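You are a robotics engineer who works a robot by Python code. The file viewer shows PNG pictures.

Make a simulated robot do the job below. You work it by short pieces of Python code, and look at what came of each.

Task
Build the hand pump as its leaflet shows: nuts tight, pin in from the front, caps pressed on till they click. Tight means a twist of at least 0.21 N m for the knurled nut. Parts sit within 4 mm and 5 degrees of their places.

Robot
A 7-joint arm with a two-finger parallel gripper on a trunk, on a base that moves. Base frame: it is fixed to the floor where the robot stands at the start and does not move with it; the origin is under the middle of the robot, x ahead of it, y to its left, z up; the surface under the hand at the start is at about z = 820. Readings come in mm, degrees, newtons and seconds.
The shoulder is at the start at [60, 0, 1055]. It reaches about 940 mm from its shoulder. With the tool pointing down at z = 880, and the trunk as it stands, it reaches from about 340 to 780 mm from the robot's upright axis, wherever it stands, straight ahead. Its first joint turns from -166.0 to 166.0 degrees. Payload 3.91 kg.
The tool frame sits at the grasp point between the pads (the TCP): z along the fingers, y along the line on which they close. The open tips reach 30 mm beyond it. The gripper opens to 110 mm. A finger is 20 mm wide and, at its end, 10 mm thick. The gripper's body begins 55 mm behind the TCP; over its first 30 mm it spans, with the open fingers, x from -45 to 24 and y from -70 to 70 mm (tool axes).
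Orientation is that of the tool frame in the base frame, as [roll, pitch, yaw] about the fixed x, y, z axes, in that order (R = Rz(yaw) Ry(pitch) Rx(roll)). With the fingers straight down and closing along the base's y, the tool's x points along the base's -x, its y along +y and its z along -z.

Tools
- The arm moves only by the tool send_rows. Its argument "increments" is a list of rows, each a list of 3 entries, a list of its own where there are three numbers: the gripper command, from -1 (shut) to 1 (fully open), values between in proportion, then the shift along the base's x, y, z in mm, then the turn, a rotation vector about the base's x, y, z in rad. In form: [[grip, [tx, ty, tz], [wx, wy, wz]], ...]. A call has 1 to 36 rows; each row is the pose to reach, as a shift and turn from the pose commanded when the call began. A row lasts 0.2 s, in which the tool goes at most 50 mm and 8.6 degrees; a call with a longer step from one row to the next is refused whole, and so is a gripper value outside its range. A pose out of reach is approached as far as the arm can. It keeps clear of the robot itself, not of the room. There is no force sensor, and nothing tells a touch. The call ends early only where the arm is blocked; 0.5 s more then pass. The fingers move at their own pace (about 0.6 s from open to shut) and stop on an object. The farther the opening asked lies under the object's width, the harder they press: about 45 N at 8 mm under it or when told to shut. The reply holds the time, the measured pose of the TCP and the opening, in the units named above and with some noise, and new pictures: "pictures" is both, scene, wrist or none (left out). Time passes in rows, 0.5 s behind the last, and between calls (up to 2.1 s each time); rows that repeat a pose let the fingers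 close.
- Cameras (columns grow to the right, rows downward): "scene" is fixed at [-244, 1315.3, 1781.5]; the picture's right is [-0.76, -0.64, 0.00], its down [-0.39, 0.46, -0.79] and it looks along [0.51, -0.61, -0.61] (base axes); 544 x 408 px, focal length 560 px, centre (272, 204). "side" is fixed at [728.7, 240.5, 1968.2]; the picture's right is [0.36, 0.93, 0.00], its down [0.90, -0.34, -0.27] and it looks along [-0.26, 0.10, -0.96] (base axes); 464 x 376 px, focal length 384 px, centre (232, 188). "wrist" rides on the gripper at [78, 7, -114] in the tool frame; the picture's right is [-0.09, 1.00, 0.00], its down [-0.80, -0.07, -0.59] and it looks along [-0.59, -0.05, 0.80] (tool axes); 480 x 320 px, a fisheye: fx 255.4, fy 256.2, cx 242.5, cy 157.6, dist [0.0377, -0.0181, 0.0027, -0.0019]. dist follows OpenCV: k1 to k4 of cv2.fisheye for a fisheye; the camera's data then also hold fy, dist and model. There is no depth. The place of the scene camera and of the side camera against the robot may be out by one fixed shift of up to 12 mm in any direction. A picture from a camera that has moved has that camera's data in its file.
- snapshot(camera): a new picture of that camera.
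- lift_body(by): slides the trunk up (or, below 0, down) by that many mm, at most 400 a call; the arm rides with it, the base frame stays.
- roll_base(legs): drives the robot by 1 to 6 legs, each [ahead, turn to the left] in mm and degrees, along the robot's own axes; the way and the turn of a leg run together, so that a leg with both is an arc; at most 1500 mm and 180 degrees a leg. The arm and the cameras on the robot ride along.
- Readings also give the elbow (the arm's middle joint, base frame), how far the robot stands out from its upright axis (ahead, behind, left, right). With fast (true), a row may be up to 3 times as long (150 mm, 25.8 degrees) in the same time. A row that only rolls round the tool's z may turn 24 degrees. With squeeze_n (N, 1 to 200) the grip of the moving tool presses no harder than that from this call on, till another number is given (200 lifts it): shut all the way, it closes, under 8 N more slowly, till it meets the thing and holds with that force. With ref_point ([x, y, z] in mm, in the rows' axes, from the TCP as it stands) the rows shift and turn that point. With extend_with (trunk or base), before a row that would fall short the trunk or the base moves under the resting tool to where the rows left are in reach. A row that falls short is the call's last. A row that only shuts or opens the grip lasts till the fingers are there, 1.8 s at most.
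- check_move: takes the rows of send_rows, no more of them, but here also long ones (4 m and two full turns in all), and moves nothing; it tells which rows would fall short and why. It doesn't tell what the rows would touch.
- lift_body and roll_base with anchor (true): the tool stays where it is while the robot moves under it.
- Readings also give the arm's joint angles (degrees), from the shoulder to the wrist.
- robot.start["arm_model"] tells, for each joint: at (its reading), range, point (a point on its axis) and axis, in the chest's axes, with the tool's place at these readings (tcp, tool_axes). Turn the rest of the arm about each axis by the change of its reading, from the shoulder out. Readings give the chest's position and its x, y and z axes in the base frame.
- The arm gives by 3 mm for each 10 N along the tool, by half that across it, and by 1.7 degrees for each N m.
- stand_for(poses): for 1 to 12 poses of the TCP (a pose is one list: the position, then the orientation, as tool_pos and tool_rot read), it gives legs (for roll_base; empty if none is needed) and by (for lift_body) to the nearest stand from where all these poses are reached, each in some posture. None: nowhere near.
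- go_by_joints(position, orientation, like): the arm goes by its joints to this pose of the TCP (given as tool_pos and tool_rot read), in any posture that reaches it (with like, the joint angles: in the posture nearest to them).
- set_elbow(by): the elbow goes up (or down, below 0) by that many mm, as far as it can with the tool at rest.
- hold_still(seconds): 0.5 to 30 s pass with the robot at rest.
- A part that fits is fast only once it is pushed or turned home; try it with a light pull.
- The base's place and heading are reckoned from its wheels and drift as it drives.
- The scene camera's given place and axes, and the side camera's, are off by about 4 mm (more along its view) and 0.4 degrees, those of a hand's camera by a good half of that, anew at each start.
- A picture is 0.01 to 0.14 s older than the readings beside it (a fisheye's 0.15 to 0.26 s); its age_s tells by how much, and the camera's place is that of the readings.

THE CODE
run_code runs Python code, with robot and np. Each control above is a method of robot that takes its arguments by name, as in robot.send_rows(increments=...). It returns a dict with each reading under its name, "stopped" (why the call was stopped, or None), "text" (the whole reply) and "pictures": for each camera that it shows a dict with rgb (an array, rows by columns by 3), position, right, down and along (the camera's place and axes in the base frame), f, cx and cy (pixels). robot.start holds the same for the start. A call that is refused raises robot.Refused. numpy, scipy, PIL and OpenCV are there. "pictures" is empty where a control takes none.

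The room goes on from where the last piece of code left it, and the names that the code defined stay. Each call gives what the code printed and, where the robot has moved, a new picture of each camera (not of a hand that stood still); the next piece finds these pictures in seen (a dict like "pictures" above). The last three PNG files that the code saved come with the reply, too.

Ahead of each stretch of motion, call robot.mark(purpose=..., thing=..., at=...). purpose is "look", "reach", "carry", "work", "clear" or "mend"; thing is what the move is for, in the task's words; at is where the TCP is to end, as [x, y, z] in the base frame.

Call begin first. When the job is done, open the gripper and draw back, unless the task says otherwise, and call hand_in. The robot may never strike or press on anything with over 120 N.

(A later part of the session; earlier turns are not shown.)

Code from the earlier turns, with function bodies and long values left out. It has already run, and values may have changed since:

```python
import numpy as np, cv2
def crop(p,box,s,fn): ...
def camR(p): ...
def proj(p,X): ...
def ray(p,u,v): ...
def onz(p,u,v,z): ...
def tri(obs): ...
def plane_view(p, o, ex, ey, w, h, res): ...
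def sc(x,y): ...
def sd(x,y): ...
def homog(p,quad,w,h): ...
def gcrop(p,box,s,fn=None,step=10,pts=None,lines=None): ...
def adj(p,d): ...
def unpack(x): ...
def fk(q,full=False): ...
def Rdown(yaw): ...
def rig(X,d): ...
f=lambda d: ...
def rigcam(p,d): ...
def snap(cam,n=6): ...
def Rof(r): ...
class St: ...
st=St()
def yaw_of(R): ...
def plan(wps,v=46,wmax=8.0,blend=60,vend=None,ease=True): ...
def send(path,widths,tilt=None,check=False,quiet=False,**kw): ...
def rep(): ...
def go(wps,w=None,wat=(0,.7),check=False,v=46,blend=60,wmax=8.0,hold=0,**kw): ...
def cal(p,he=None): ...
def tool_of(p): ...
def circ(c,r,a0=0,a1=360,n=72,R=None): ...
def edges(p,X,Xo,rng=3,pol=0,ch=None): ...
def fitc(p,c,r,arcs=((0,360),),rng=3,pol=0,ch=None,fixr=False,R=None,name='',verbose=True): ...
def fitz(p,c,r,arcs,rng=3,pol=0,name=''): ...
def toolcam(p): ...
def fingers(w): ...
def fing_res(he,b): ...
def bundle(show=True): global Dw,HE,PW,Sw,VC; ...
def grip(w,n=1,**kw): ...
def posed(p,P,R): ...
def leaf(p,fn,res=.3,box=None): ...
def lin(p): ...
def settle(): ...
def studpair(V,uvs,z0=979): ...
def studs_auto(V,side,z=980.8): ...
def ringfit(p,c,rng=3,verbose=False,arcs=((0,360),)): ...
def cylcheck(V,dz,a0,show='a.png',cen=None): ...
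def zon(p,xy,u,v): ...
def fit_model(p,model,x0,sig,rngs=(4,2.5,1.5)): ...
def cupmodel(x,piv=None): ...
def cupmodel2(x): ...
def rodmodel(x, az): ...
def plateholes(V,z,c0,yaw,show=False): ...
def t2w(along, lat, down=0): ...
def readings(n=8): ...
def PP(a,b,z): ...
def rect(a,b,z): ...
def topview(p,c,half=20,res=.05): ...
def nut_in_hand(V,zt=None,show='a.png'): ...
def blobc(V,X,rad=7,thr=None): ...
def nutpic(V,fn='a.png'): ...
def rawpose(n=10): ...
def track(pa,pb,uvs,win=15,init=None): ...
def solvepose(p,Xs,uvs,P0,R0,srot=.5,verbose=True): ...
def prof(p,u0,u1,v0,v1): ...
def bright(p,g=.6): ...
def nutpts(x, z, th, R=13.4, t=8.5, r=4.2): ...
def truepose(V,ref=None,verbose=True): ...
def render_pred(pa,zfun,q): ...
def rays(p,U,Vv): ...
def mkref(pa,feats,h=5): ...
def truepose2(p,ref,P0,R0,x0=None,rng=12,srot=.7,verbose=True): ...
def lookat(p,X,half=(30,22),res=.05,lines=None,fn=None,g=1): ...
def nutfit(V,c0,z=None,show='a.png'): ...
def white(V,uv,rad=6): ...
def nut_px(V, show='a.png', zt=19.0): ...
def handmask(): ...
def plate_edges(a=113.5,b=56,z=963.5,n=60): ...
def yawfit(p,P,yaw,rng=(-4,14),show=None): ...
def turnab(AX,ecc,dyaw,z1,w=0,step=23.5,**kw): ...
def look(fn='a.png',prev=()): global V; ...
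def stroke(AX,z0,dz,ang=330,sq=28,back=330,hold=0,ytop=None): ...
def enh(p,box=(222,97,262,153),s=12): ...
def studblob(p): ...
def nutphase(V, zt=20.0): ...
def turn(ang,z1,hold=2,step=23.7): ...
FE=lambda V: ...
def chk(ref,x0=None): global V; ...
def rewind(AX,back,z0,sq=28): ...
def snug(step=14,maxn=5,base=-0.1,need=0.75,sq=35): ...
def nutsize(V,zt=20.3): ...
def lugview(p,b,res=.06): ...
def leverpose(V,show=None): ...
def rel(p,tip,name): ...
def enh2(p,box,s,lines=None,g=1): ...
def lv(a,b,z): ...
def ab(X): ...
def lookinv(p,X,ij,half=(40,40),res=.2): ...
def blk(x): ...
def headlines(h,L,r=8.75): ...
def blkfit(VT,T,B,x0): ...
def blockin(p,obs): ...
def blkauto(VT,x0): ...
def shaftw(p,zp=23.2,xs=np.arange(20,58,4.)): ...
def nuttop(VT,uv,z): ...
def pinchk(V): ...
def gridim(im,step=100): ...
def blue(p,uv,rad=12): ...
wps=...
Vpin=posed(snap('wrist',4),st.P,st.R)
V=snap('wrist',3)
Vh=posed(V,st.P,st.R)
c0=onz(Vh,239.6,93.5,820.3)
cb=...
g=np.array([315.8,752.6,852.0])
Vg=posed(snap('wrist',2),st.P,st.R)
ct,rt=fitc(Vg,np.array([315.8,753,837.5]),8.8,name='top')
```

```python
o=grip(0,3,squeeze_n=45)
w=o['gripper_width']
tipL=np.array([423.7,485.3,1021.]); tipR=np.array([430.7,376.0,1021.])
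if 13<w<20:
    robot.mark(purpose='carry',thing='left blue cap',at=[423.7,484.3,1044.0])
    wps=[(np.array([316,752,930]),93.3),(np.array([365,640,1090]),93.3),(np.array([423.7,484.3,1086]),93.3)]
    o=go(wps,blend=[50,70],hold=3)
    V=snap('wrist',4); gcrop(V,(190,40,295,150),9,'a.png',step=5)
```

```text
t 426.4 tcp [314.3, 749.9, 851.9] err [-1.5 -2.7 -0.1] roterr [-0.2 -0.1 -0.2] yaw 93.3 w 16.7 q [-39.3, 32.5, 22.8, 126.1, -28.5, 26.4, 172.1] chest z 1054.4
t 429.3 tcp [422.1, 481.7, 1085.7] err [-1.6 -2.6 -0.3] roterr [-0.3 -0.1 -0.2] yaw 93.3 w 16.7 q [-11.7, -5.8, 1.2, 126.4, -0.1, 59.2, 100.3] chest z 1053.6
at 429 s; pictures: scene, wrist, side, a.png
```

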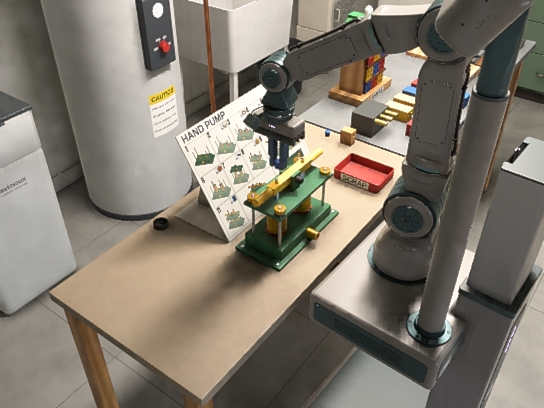

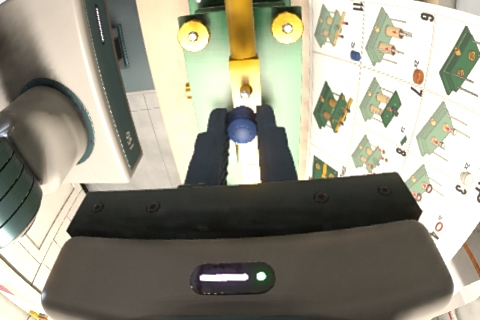

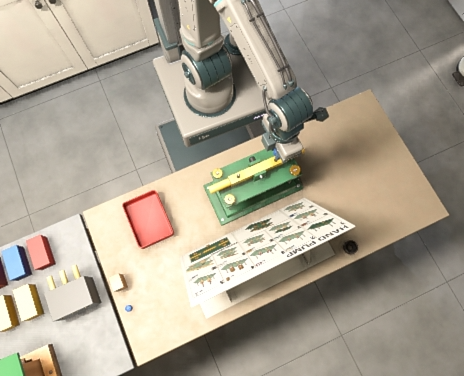

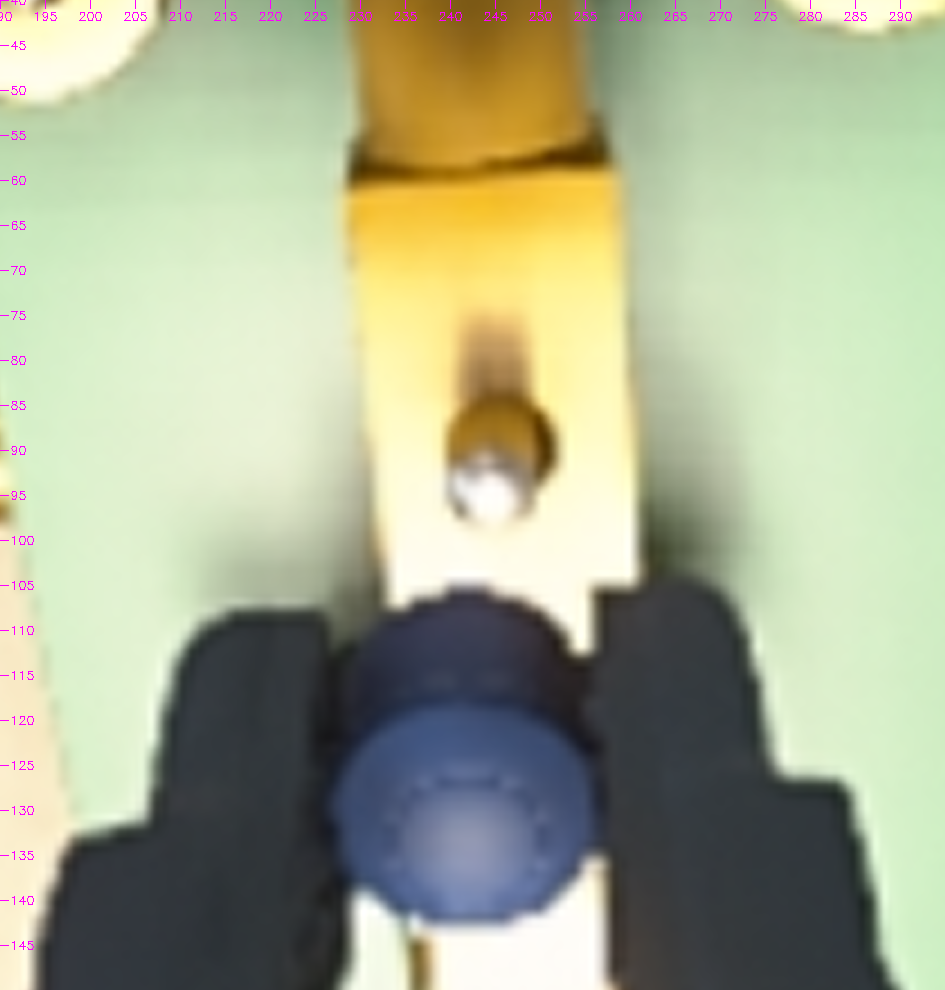

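```python
VhovL=V; PhovL=st.P.copy()
VT=posed(V,np.zeros(3),np.eye(3))
for z in (14.5,16,17.5):
    ct,rt=fitc(VT,onz(VT,241.8,130.5,z),8.7,arcs=((-50,50),(140,220)),name='cap top z%g'%z)
    cb,rb=fitc(VT,onz(VT,241.5,117.5,z+17.3),rt,arcs=((-50,50),),fixr=True,name='   cap bottom')
# nuts
zn=st.P[2]-977
A=fitc(VT,onz(VT,193.5,35,zn),13.65,fixr=True,rng=5,name='nutF')[0]; B=fitc(VT,onz(VT,287,27,zn),13.65,fixr=True,rng=5,name='nutB')[0]
k=80/np.linalg.norm(A-B); cam=VT['position']; A2,B2=cam+(A-cam)*k,cam+(B-cam)*k
print('nuts mid',((A+B)/2).round(2),'scaled',((A2+B2)/2).round(2),'yaw',np.degrees(np.arctan2((B-A)[0],(B-A)[1])).round(2))
for z in (63,65,67): print('tip',z,onz(VT,244.4,94.2,z).round(2))
for z in (77,79,81): print('hole',z,onz(VT,245.7,89.2,z).round(2))
gcrop(V,(228,75,262,105),28,'a.png',step=2)
gcrop(VT,(170,10,320,60),7,'b.png',step=10,lines=[circ(A,13.65),circ(B,13.65)])
S=snap('scene',12); lookat(S,np.array([424,485,1030.]),half=(45,55),res=.12,fn='c.png')
```

```text
cap top z14.5 c [ 0.95  0.02 14.5 ] r 8.39 n 37 med 0.18
   cap bottom c [ 0.84 -0.01 31.8 ] r 8.39 n 21 med 0.2
cap top z16 c [ 0.06 -0.06 16.  ] r 8.49 n 37 med 0.18
   cap bottom c [ 0.04 -0.09 33.3 ] r 8.49 n 21 med 0.2
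cap top z17.5 c [-0.83 -0.15 17.5 ] r 8.58 n 37 med 0.18
   cap bottom c [-0.75 -0.17 34.8 ] r 8.58 n 21 med 0.2
nutF c [ 43.57 -38.9  109.  ] r 13.65 n 73 med 0.22
nutB c [ 43.52  41.98 109.  ] r 13.65 n 73 med 0.3
nuts mid [ 43.55   1.54 109.  ] scaled [ 43.9    1.6  106.58] yaw -0.04
tip 63 [ 3.57  2.01 63.  ]
tip 65 [ 2.74  1.95 65.  ]
tip 67 [ 1.91  1.89 67.  ]
hole 77 [ 1.96  2.97 77.  ]
hole 79 [ 1.17  2.93 79.  ]
hole 81 [ 0.39  2.88 81.  ]
at 429 s; pictures: a.png, b.png, c.png
```

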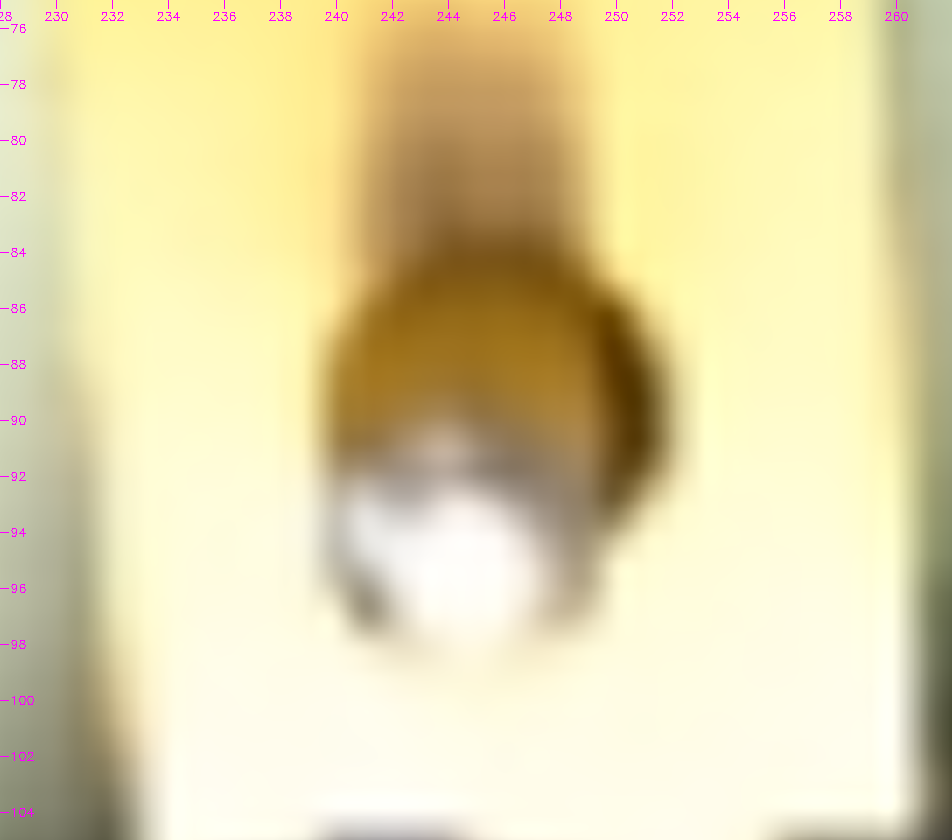

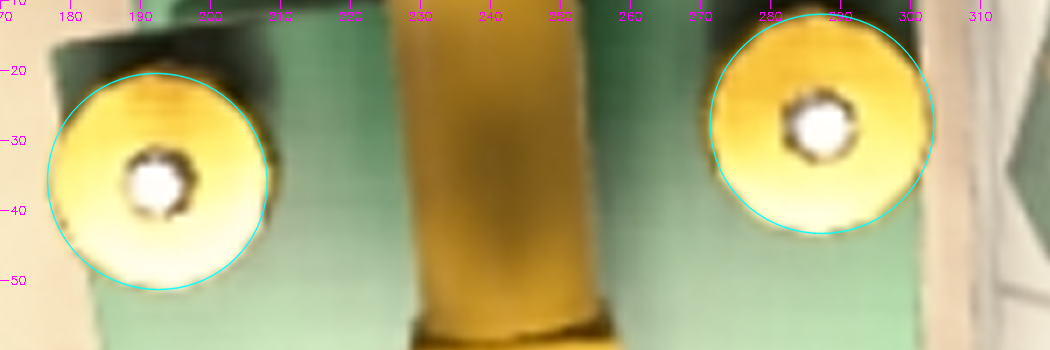

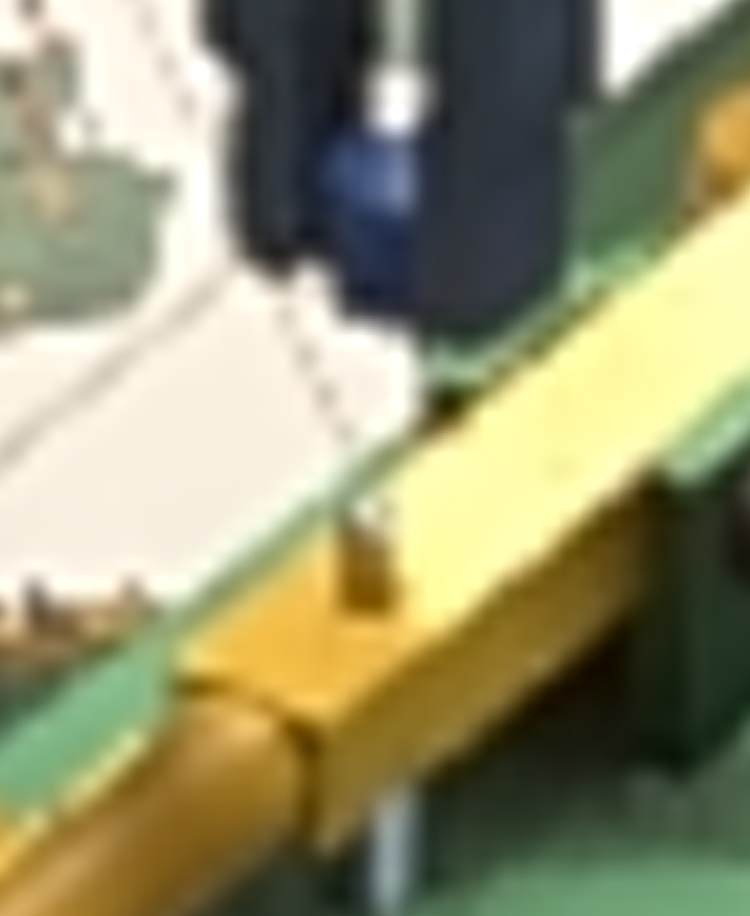

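```python
NL0=(A+B)/2
tgt=t2w(2.2,2.0,26) if False else st.P+st.R@np.array([2.2,2.0,26.0])
print(tgt)
o=go([(st.P+st.R@np.array([2.0,1.8,12.0]),93.3),(tgt,93.3)],v=14,blend=5,hold=2)
def nutsLR(V,zn,xn,yn=0):
    VT=posed(V,np.zeros(3),np.eye(3))
    A=fitc(VT,np.array([xn,yn-40,zn]),13.65,fixr=True,rng=5,verbose=False)[0]; B=fitc(VT,np.array([xn,yn+40,zn]),13.65,fixr=True,rng=5,verbose=False)[0]
    k=80/np.linalg.norm(A-B); cam=VT['position']; A2,B2=cam+(A-cam)*k,cam+(B-cam)*k
    print('nuts mid',((A+B)/2).round(2),'scaled',((A2+B2)/2).round(2),'yaw',np.degrees(np.arctan2((B-A)[0],(B-A)[1])).round(2))
    return A,B
V=snap('wrist',4); A,B=nutsLR(V,st.P[2]-977,41.5); print('expected',NL0-[2.2,2.0,26])
VT=posed(V,np.zeros(3),np.eye(3))
gcrop(VT,(165,10,325,150),6.5,'a.png',step=10,lines=[circ(A,13.65),circ(B,13.65)])
S=snap('scene',12); lookat(S,np.array([424,485,1025.]),half=(35,40),res=.09,fn='c.png')
```

```text
[ 425.57  486.61 1060.  ]
t 430.2 tcp [423.7, 485.3, 1060.4] err [-1.9 -1.3  0.4] roterr [-0.2 -0.2 -0.1] yaw 93.3 w 16.7 q [-11.7, -3.4, 1.5, 128.7, -0.1, 54.5, 100.7] chest z 1053.6
nuts mid [40.83 -0.7  83.  ] scaled [41.25 -0.6  80.65] yaw -0.01
expected [41.35 -0.46 83.  ]
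at 430 s; pictures: scene, wrist, side, a.png, c.png
```

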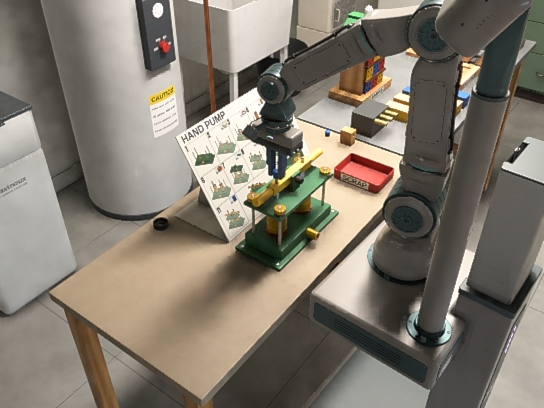

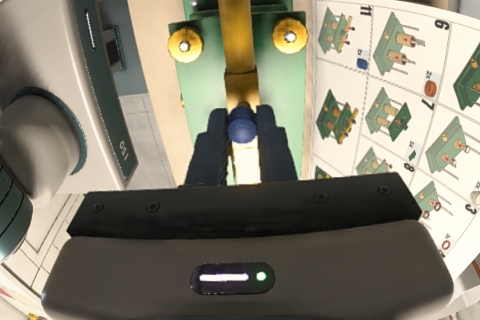

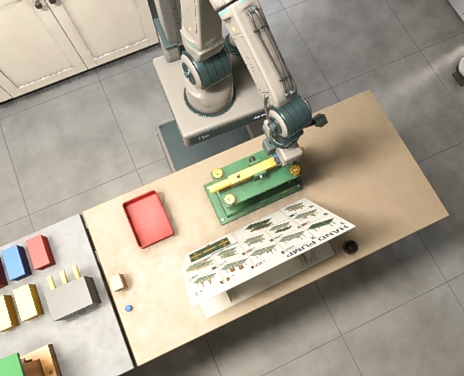

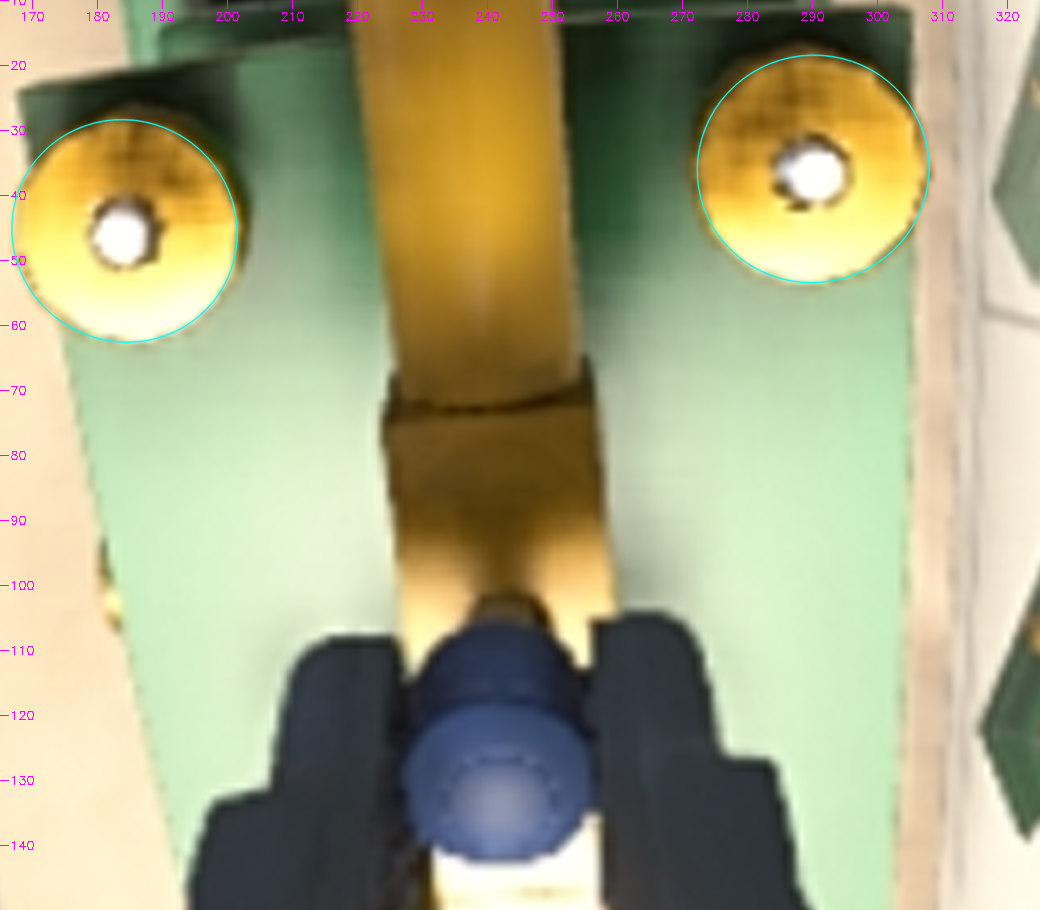

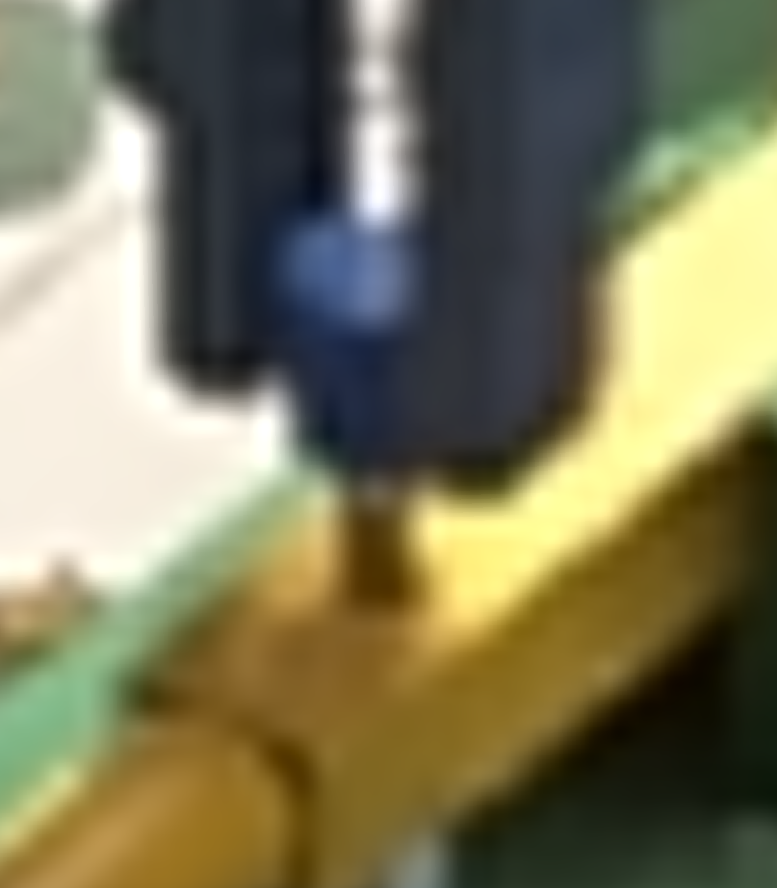

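```python
robot.mark(purpose='work',thing='left blue cap',at=[425.4,486.1,1040.0])
P1=st.P+st.R@np.array([-0.5,-0.2,0]); 
path=np.array([np.r_[P1-[0,0,d],93.3] for d in (3,6,9,9,9)])
o=send(path,[0]*5)
def capchk():
    V=snap('wrist',3); A,B=nutsLR(V,st.P[2]-977,41.3); VT=posed(V,np.zeros(3),np.eye(3))
    ct,rt=fitc(VT,onz(VT,241.8,130.5,16),8.5,arcs=((-50,50),(140,220)),name='cap top')
    gcrop(VT,(195,60,290,150),10,'a.png',step=10)
    S=snap('scene',12); lookat(S,np.r_[st.P[:2]-1.5,1020.],half=(35,40),res=.09,fn='c.png')
    return V
V=capchk()
```

```text
t 431.3 tcp [425.7, 483.8, 1051.1] err [ 0.3 -2.3  0.1] roterr [-0.2 -0.2 -0.1] yaw 93.3 w 16.7 q [-11.6, -2.5, 1.5, 129.5, -0.2, 52.9, 100.5] chest z 1053.6
nuts mid [41.48 -1.51 74.  ] scaled [41.92 -1.4  71.67] yaw 0.08
cap top c [ 0.04 -0.1  16.  ] r 8.53 n 37 med 0.13
at 431 s; pictures: scene, wrist, side, a.png, c.png
```

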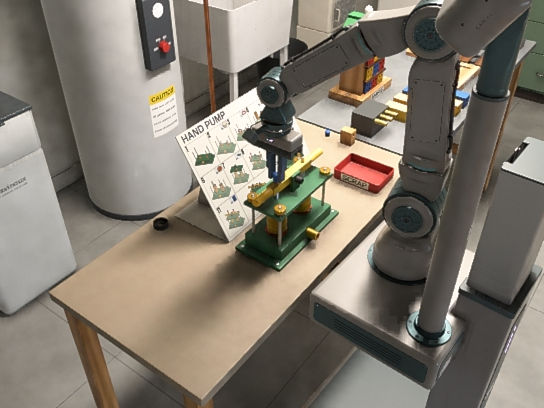

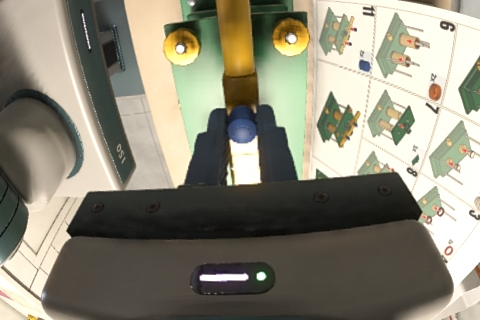

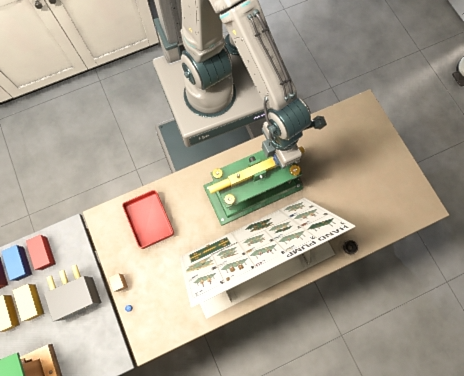

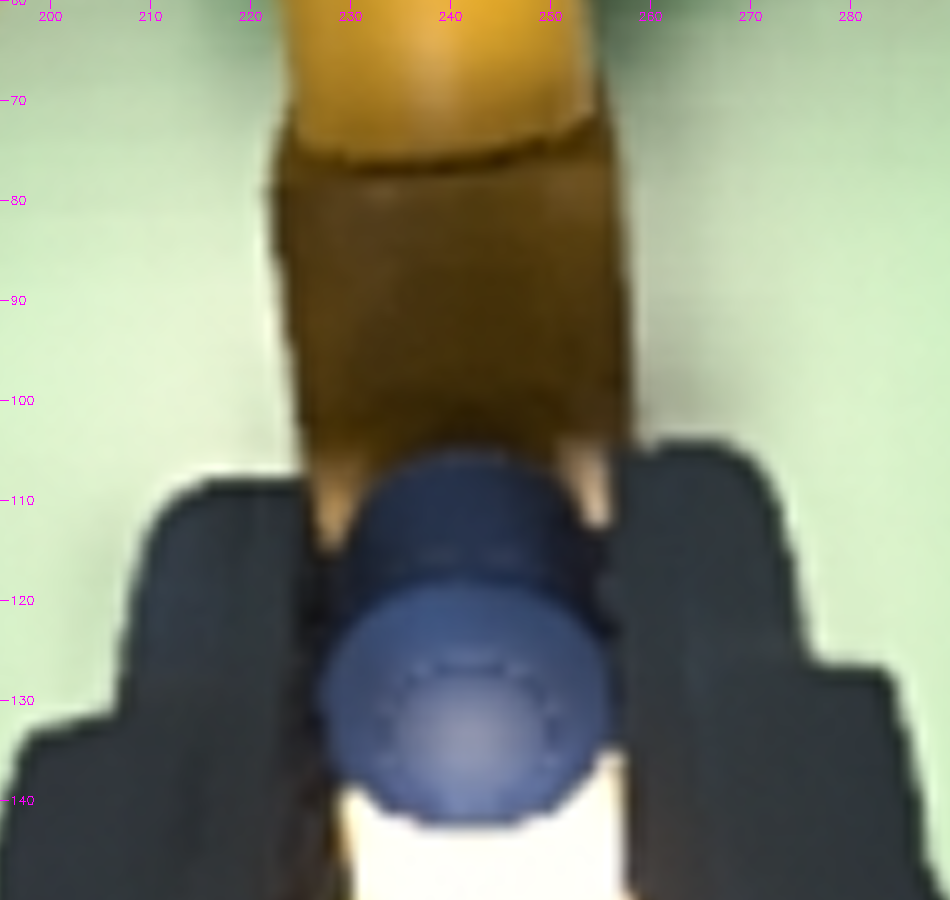

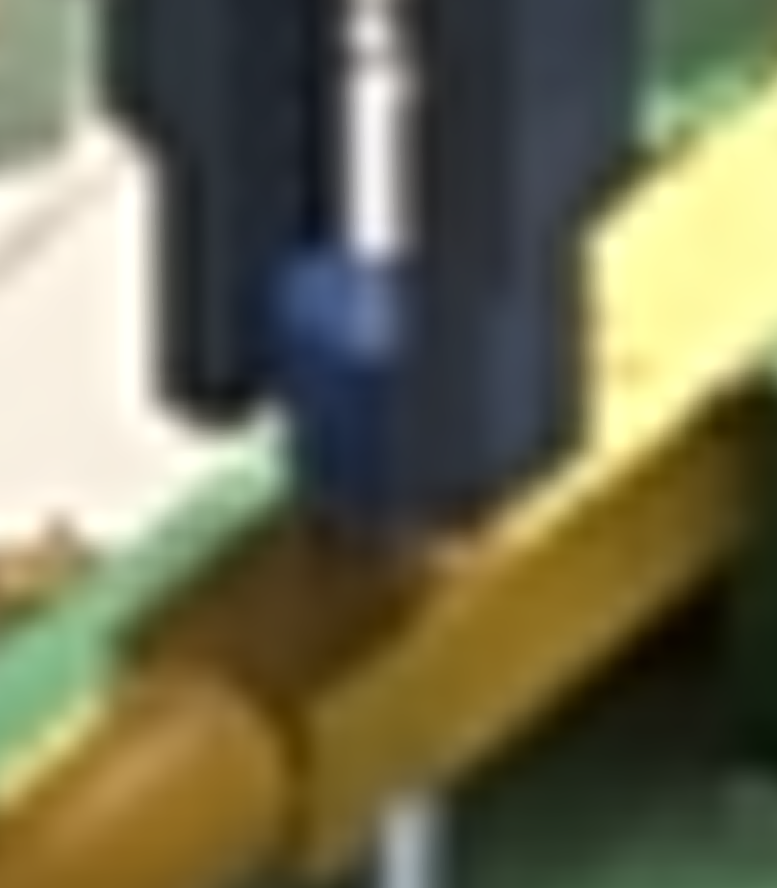

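```python
P1=st.P+st.R@np.array([0,-0.9,0])
def zstep(P1,zs,n=2):
    path=np.array([np.r_[P1[:2],z,st.yaw] for z in list(zs)+[zs[-1]]*n])
    return send(path,[0]*len(path))
o=zstep(P1,[1047,1043,1039])
V=capchk()
```

```text
t 432.4 tcp [423.9, 483.8, 1042.3] err [-0.6 -2.2  3.3] roterr [-0.1 -0.3 -0.1] yaw 93.3 w 16.7 q [-11.6, -1.9, 1.5, 130.5, -0.1, 51.1, 100.5] chest z 1053.8
nuts mid [42.33 -0.32 62.  ] scaled [42.33 -0.32 62.01] yaw -0.1
cap top c [ 0.08 -0.02 16.  ] r 8.57 n 37 med 0.11
at 432 s; pictures: scene, wrist, side, a.png, c.png
```

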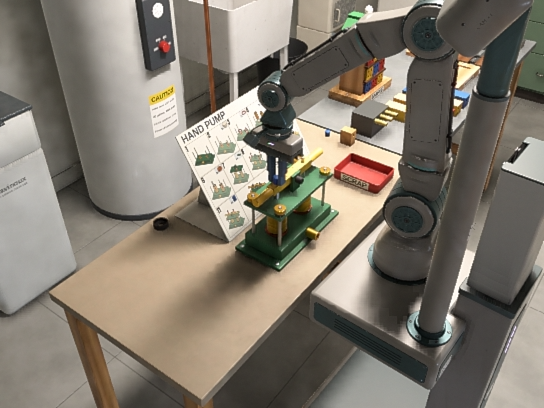

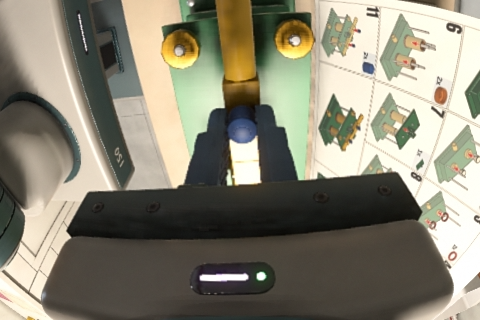

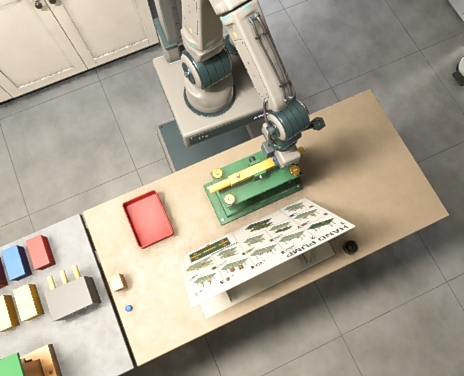

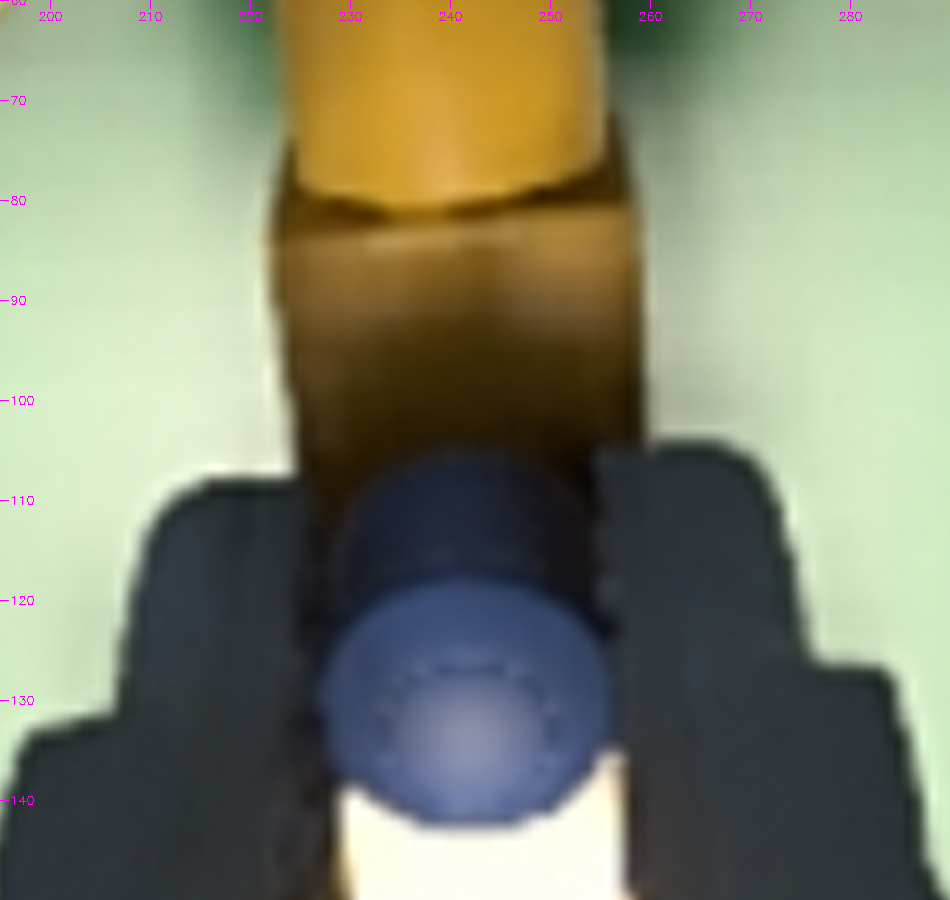

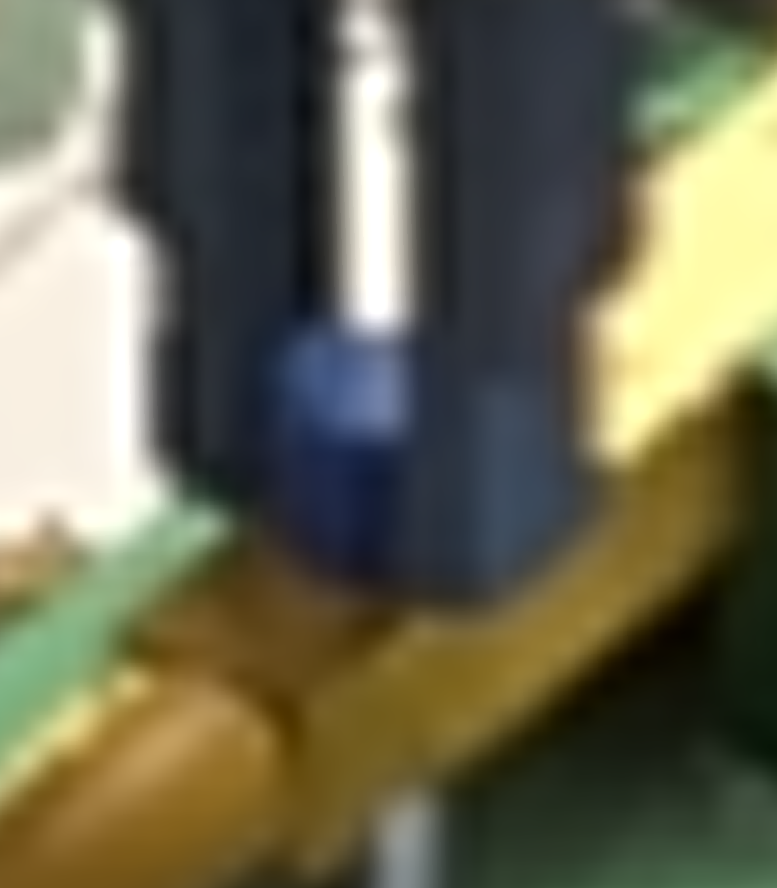

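```python
Vc0=V
o=zstep(P1,[1036,1033,1031])
V=capchk()
```

```text
t 433.5 tcp [424.2, 484.1, 1042.2] err [-0.3 -1.9 11.2] roterr [-0.1 -0.5 -0.1] yaw 93.3 w 16.7 q [-11.6, -1.7, 1.6, 130.5, -0.2, 50.8, 100.7] chest z 1055.7
nuts mid [43.75 -0.05 54.  ] scaled [42.73 -0.28 59.2 ] yaw -0.66
cap top c [ 0.07 -0.   16.  ] r 8.58 n 37 med 0.11
at 434 s; pictures: scene, wrist, side, a.png, c.png
```

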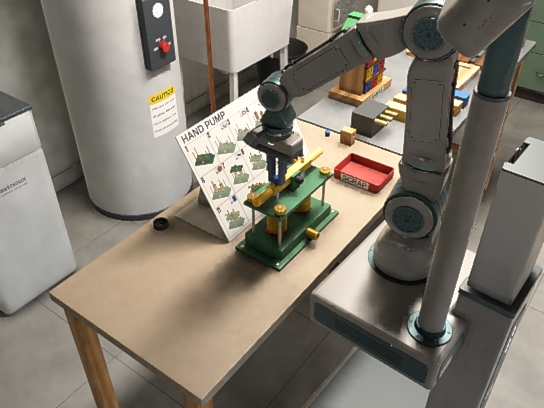

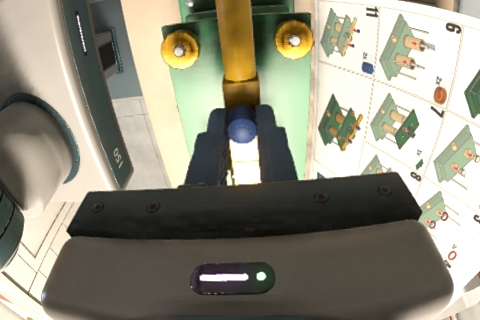

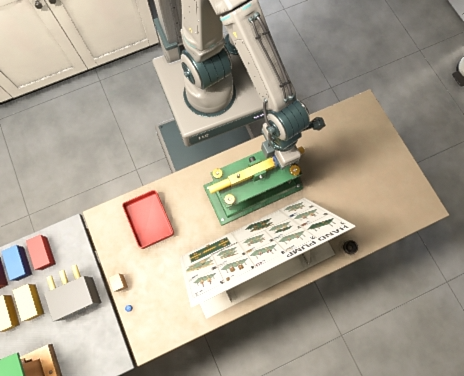

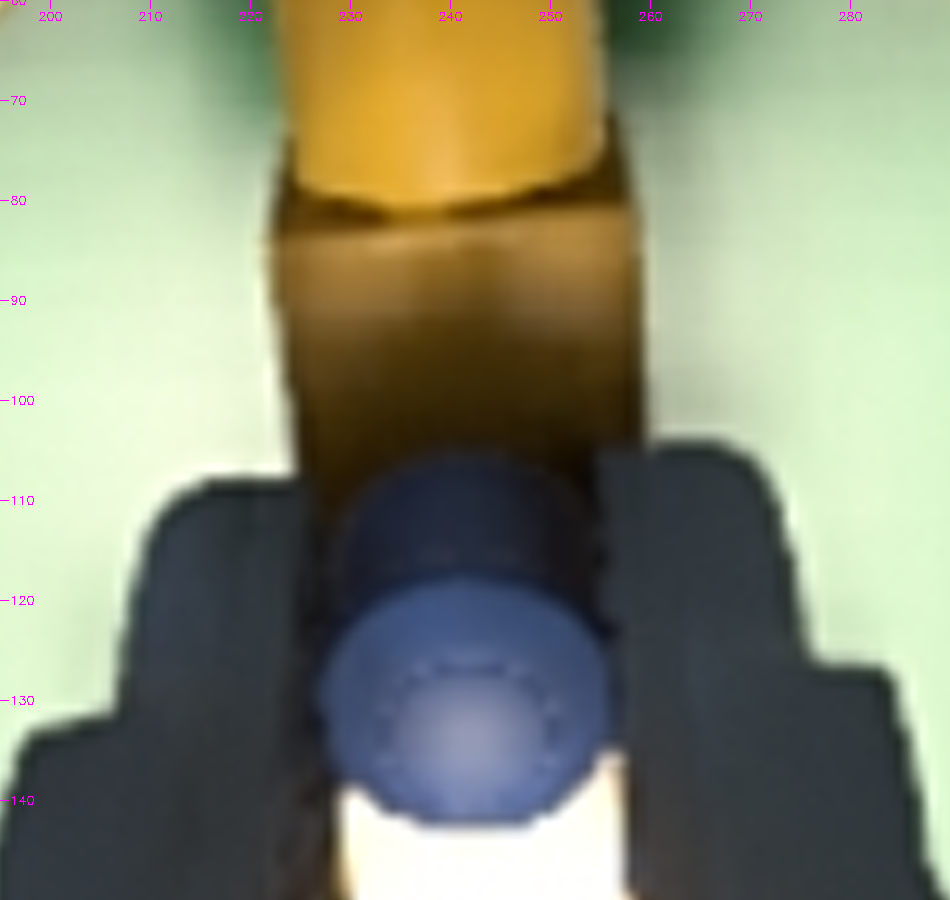

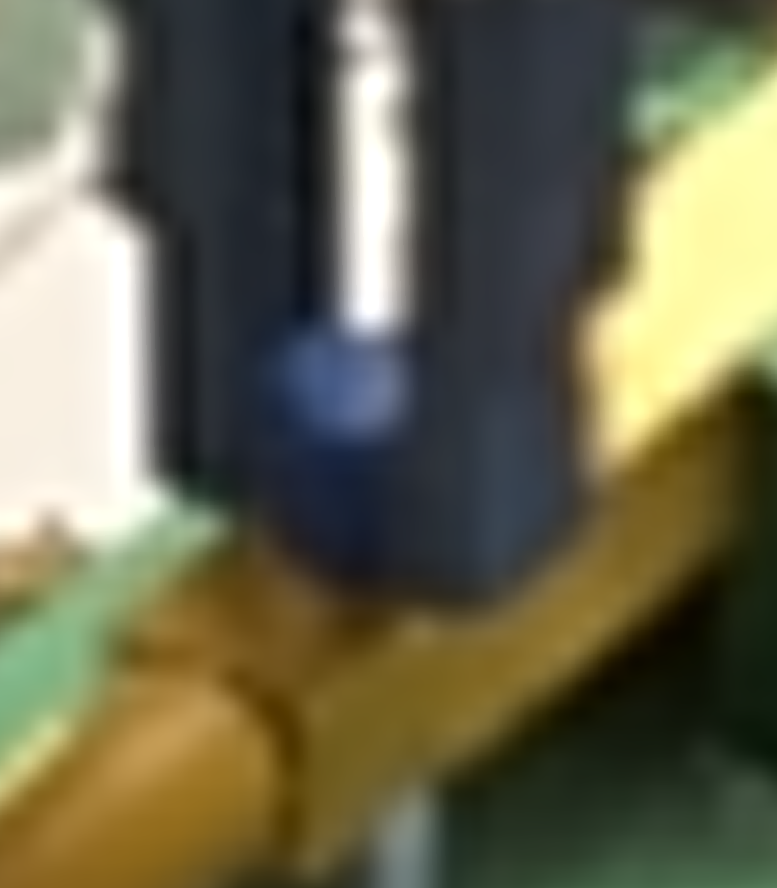

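```python
Vc1=V
o=zstep(P1,[1037,1042,1045,1047])
V=capchk()
```

```text
t 434.8 tcp [424.5, 484.5, 1045.0] err [-0.  -1.5 -2. ] roterr [-0.2 -0.1 -0.2] yaw 93.3 w 16.7 q [-11.7, -2.2, 1.7, 130.3, -0.2, 51.8, 100.8] chest z 1055.0
nuts mid [40.2  -0.32 70.  ] scaled [40.85 -0.18 66.72] yaw 0.15
cap top c [ 0.07 -0.04 16.  ] r 8.57 n 37 med 0.13
at 435 s; pictures: scene, wrist, side, a.png, c.png
```

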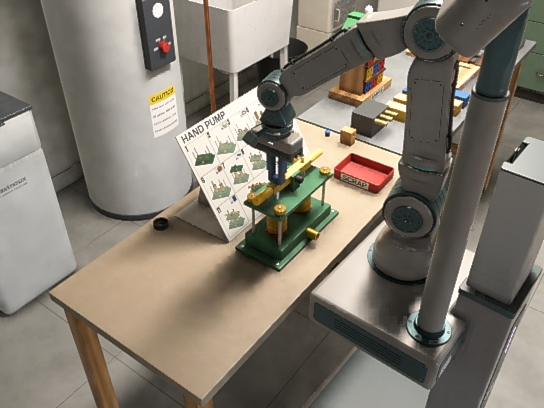

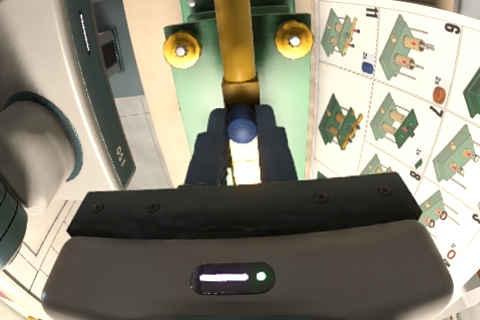

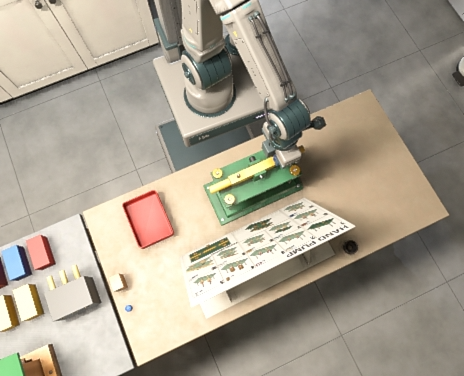

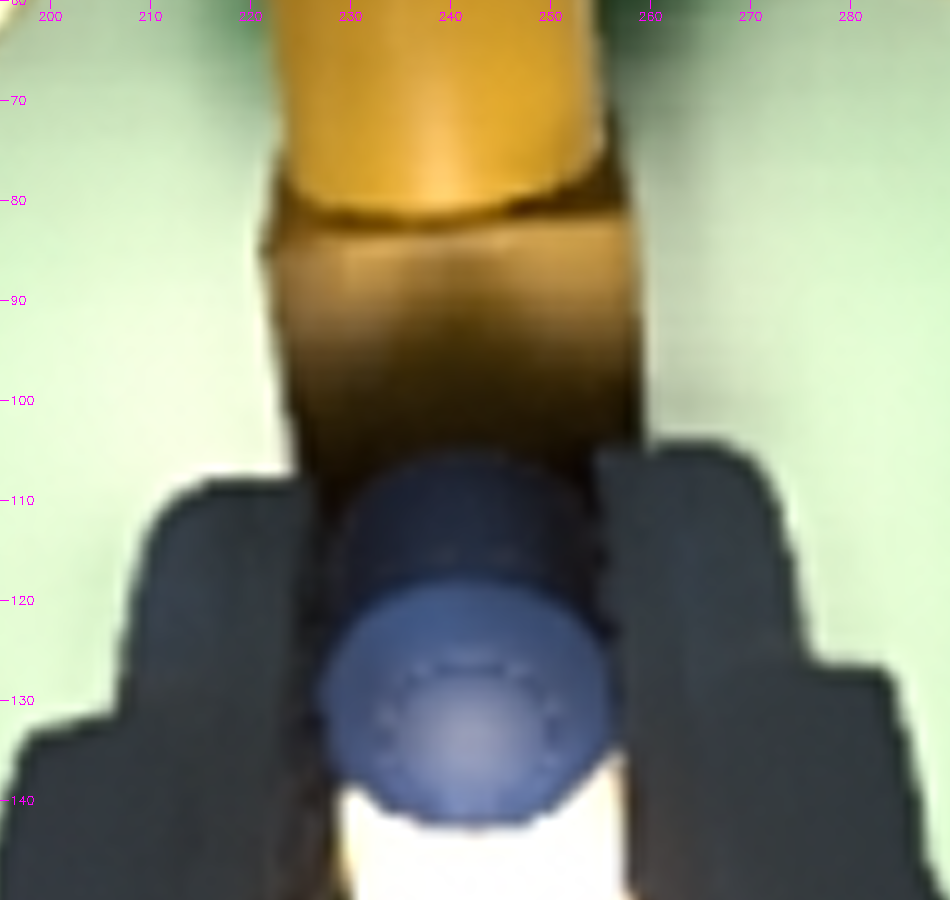

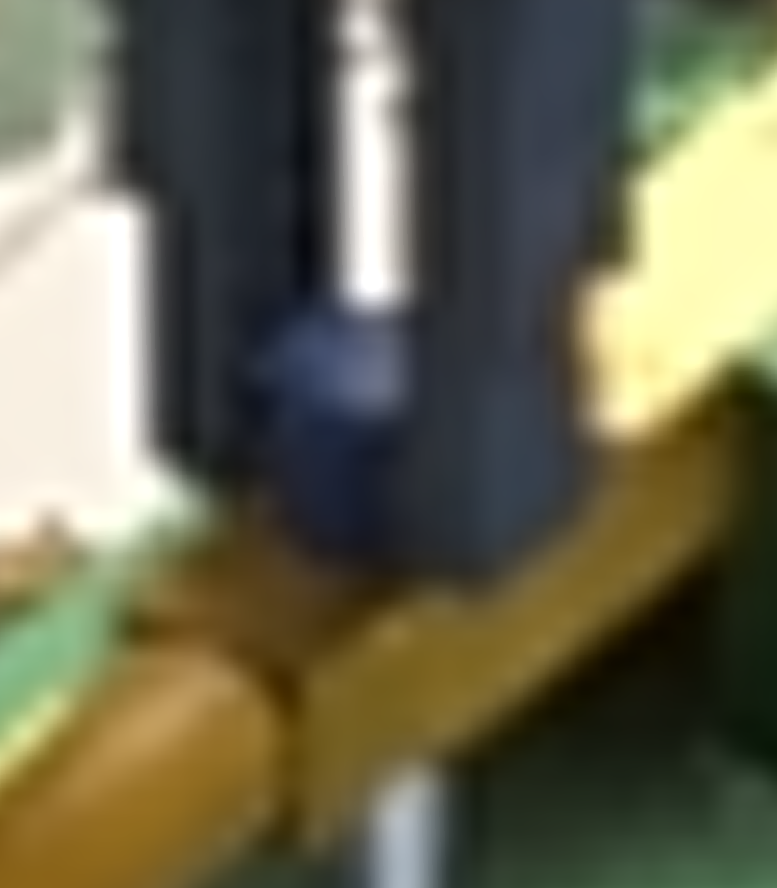

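```python
robot.mark(purpose='clear',thing='left blue cap',at=[426.0,470.0,1085.0])
path=np.array([np.r_[P1[:2],z,93.3] for z in (1043,1041,1041,1041,1041)])
o=send(path,[0,0,34,34,34],quiet=True)
print(o['gripper_width'])
if o['gripper_width']>28:
    robot.mark(purpose='reach',thing='right blue cap',at=[628.5,-35.5,852.0])
    wps=[(np.array([424.5,486,1088]),93.3),(np.array([445,270,1085]),93.3),(np.array([525,80,1010]),93.3),(np.array([628.5,-35.5,940]),93.3),(np.array([628.5,-35.5,886]),93.3)]
    o=go(wps,w=34,blend=[22,80,80,45],hold=2)
    V=snap('wrist',3); gcrop(V,(190,40,295,150),9,'a.png',step=5)
    S=snap('scene',12); lookat(S,np.array([427,430,1000.]),half=(130,90),res=.25,fn='c.png')
```

```text
34.0
t 440.0 tcp [628.1, -35.0, 887.6] err [-0.4  0.5  1.6] roterr [-0.1 -0.  -0.2] yaw 93.3 w 34.0 q [33.2, 61.7, -18.2, 54.9, 17.6, 65.4, 37.9] chest z 1055.1
at 440 s; pictures: scene, wrist, side, a.png, c.png
```

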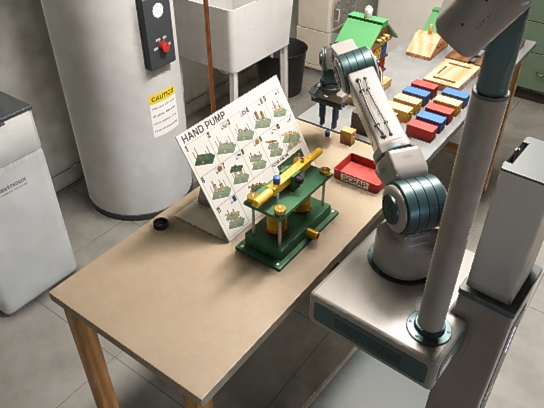

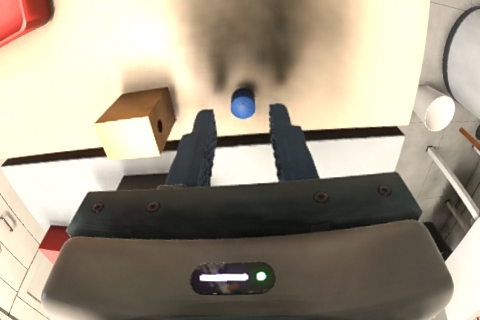

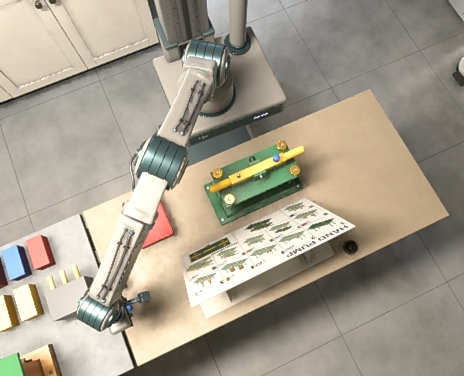

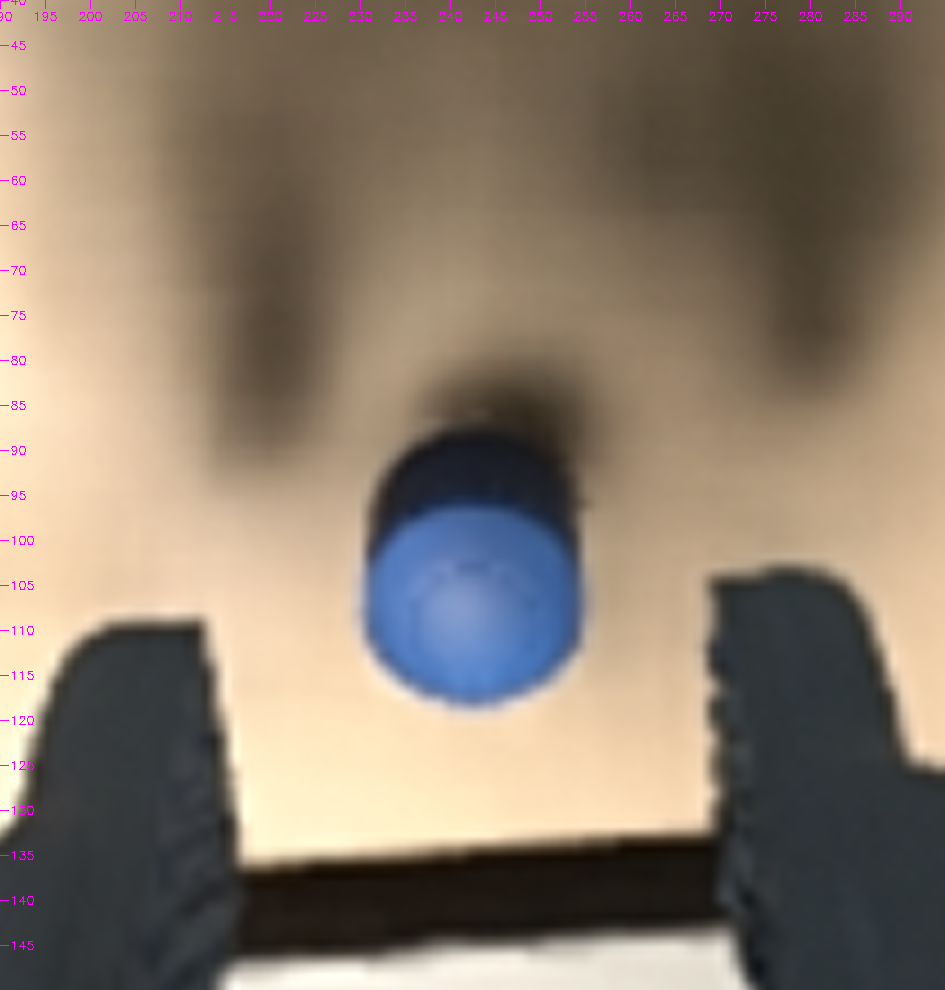

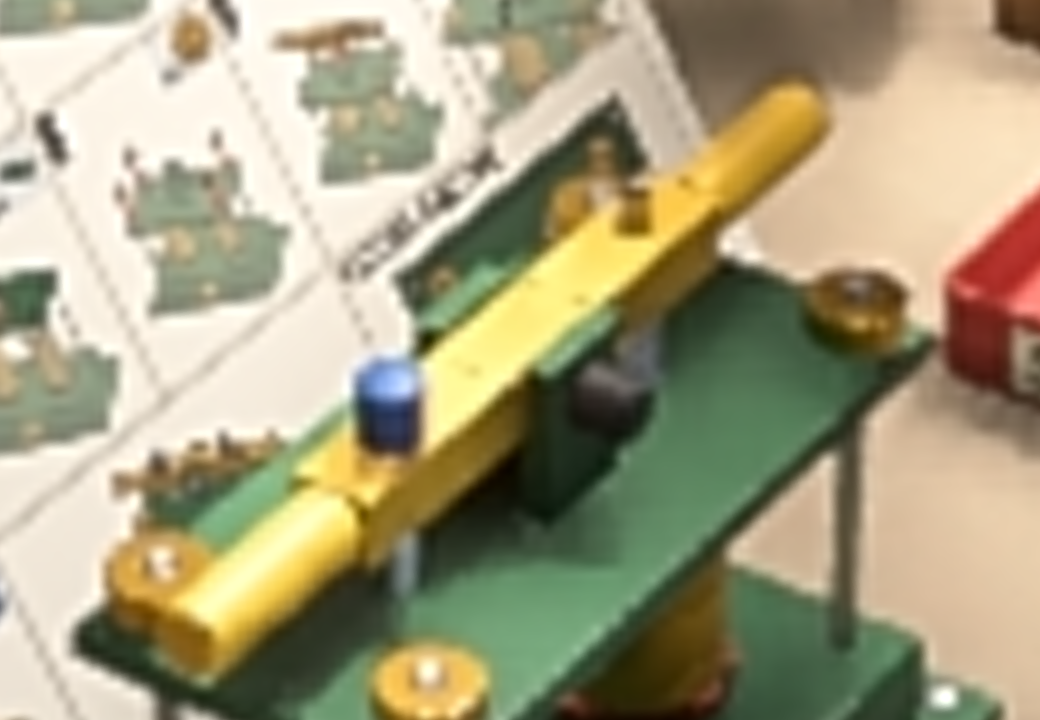

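```python
Vh=posed(V,st.P,st.R)
ct,rt=fitc(Vh,onz(Vh,242.6,107.5,836),8.7,name='top')
cb,rb=fitc(Vh,onz(Vh,242.6,98,818.7),rt,arcs=((93.3-70,93.3+70),),fixr=True,name='bottom')
g=np.r_[(ct[:2]+cb[:2])/2,851.0]; print(g)
robot.mark(purpose='reach',thing='right blue cap',at=[float(a) for a in g])
o=go([(g+[0,0,12],93.3),(g,93.3)],w=32,v=16,blend=5,hold=1)
V=snap('wrist',2); VT=posed(V,np.zeros(3),np.eye(3))
ct,rt=fitc(VT,np.array([0,0,16.]),8.55,name='cap top in tool')
gcrop(VT,(200,85,285,160),11,'a.png',step=5,lines=[circ([0,0,16],8.55),circ([0,0,33.3],8.55)])
```

```text
top c [628.79 -36.51 836.  ] r 8.69 n 71 med 0.1
bottom c [628.95 -36.76 818.7 ] r 8.69 n 28 med 0.08
[628.87 -36.63 851.  ]
t 442.2 tcp [627.3, -38.8, 851.5] err [-1.6 -2.2  0.5] roterr [-0.1 -0.  -0.2] yaw 93.3 w 31.7 q [33.5, 64.8, -17.6, 54.9, 18.0, 62.5, 37.6] chest z 1055.1
cap top in tool c [-0.15  0.51 16.  ] r 8.95 n 63 med 0.16
at 442 s; pictures: scene, wrist, side, a.png
```

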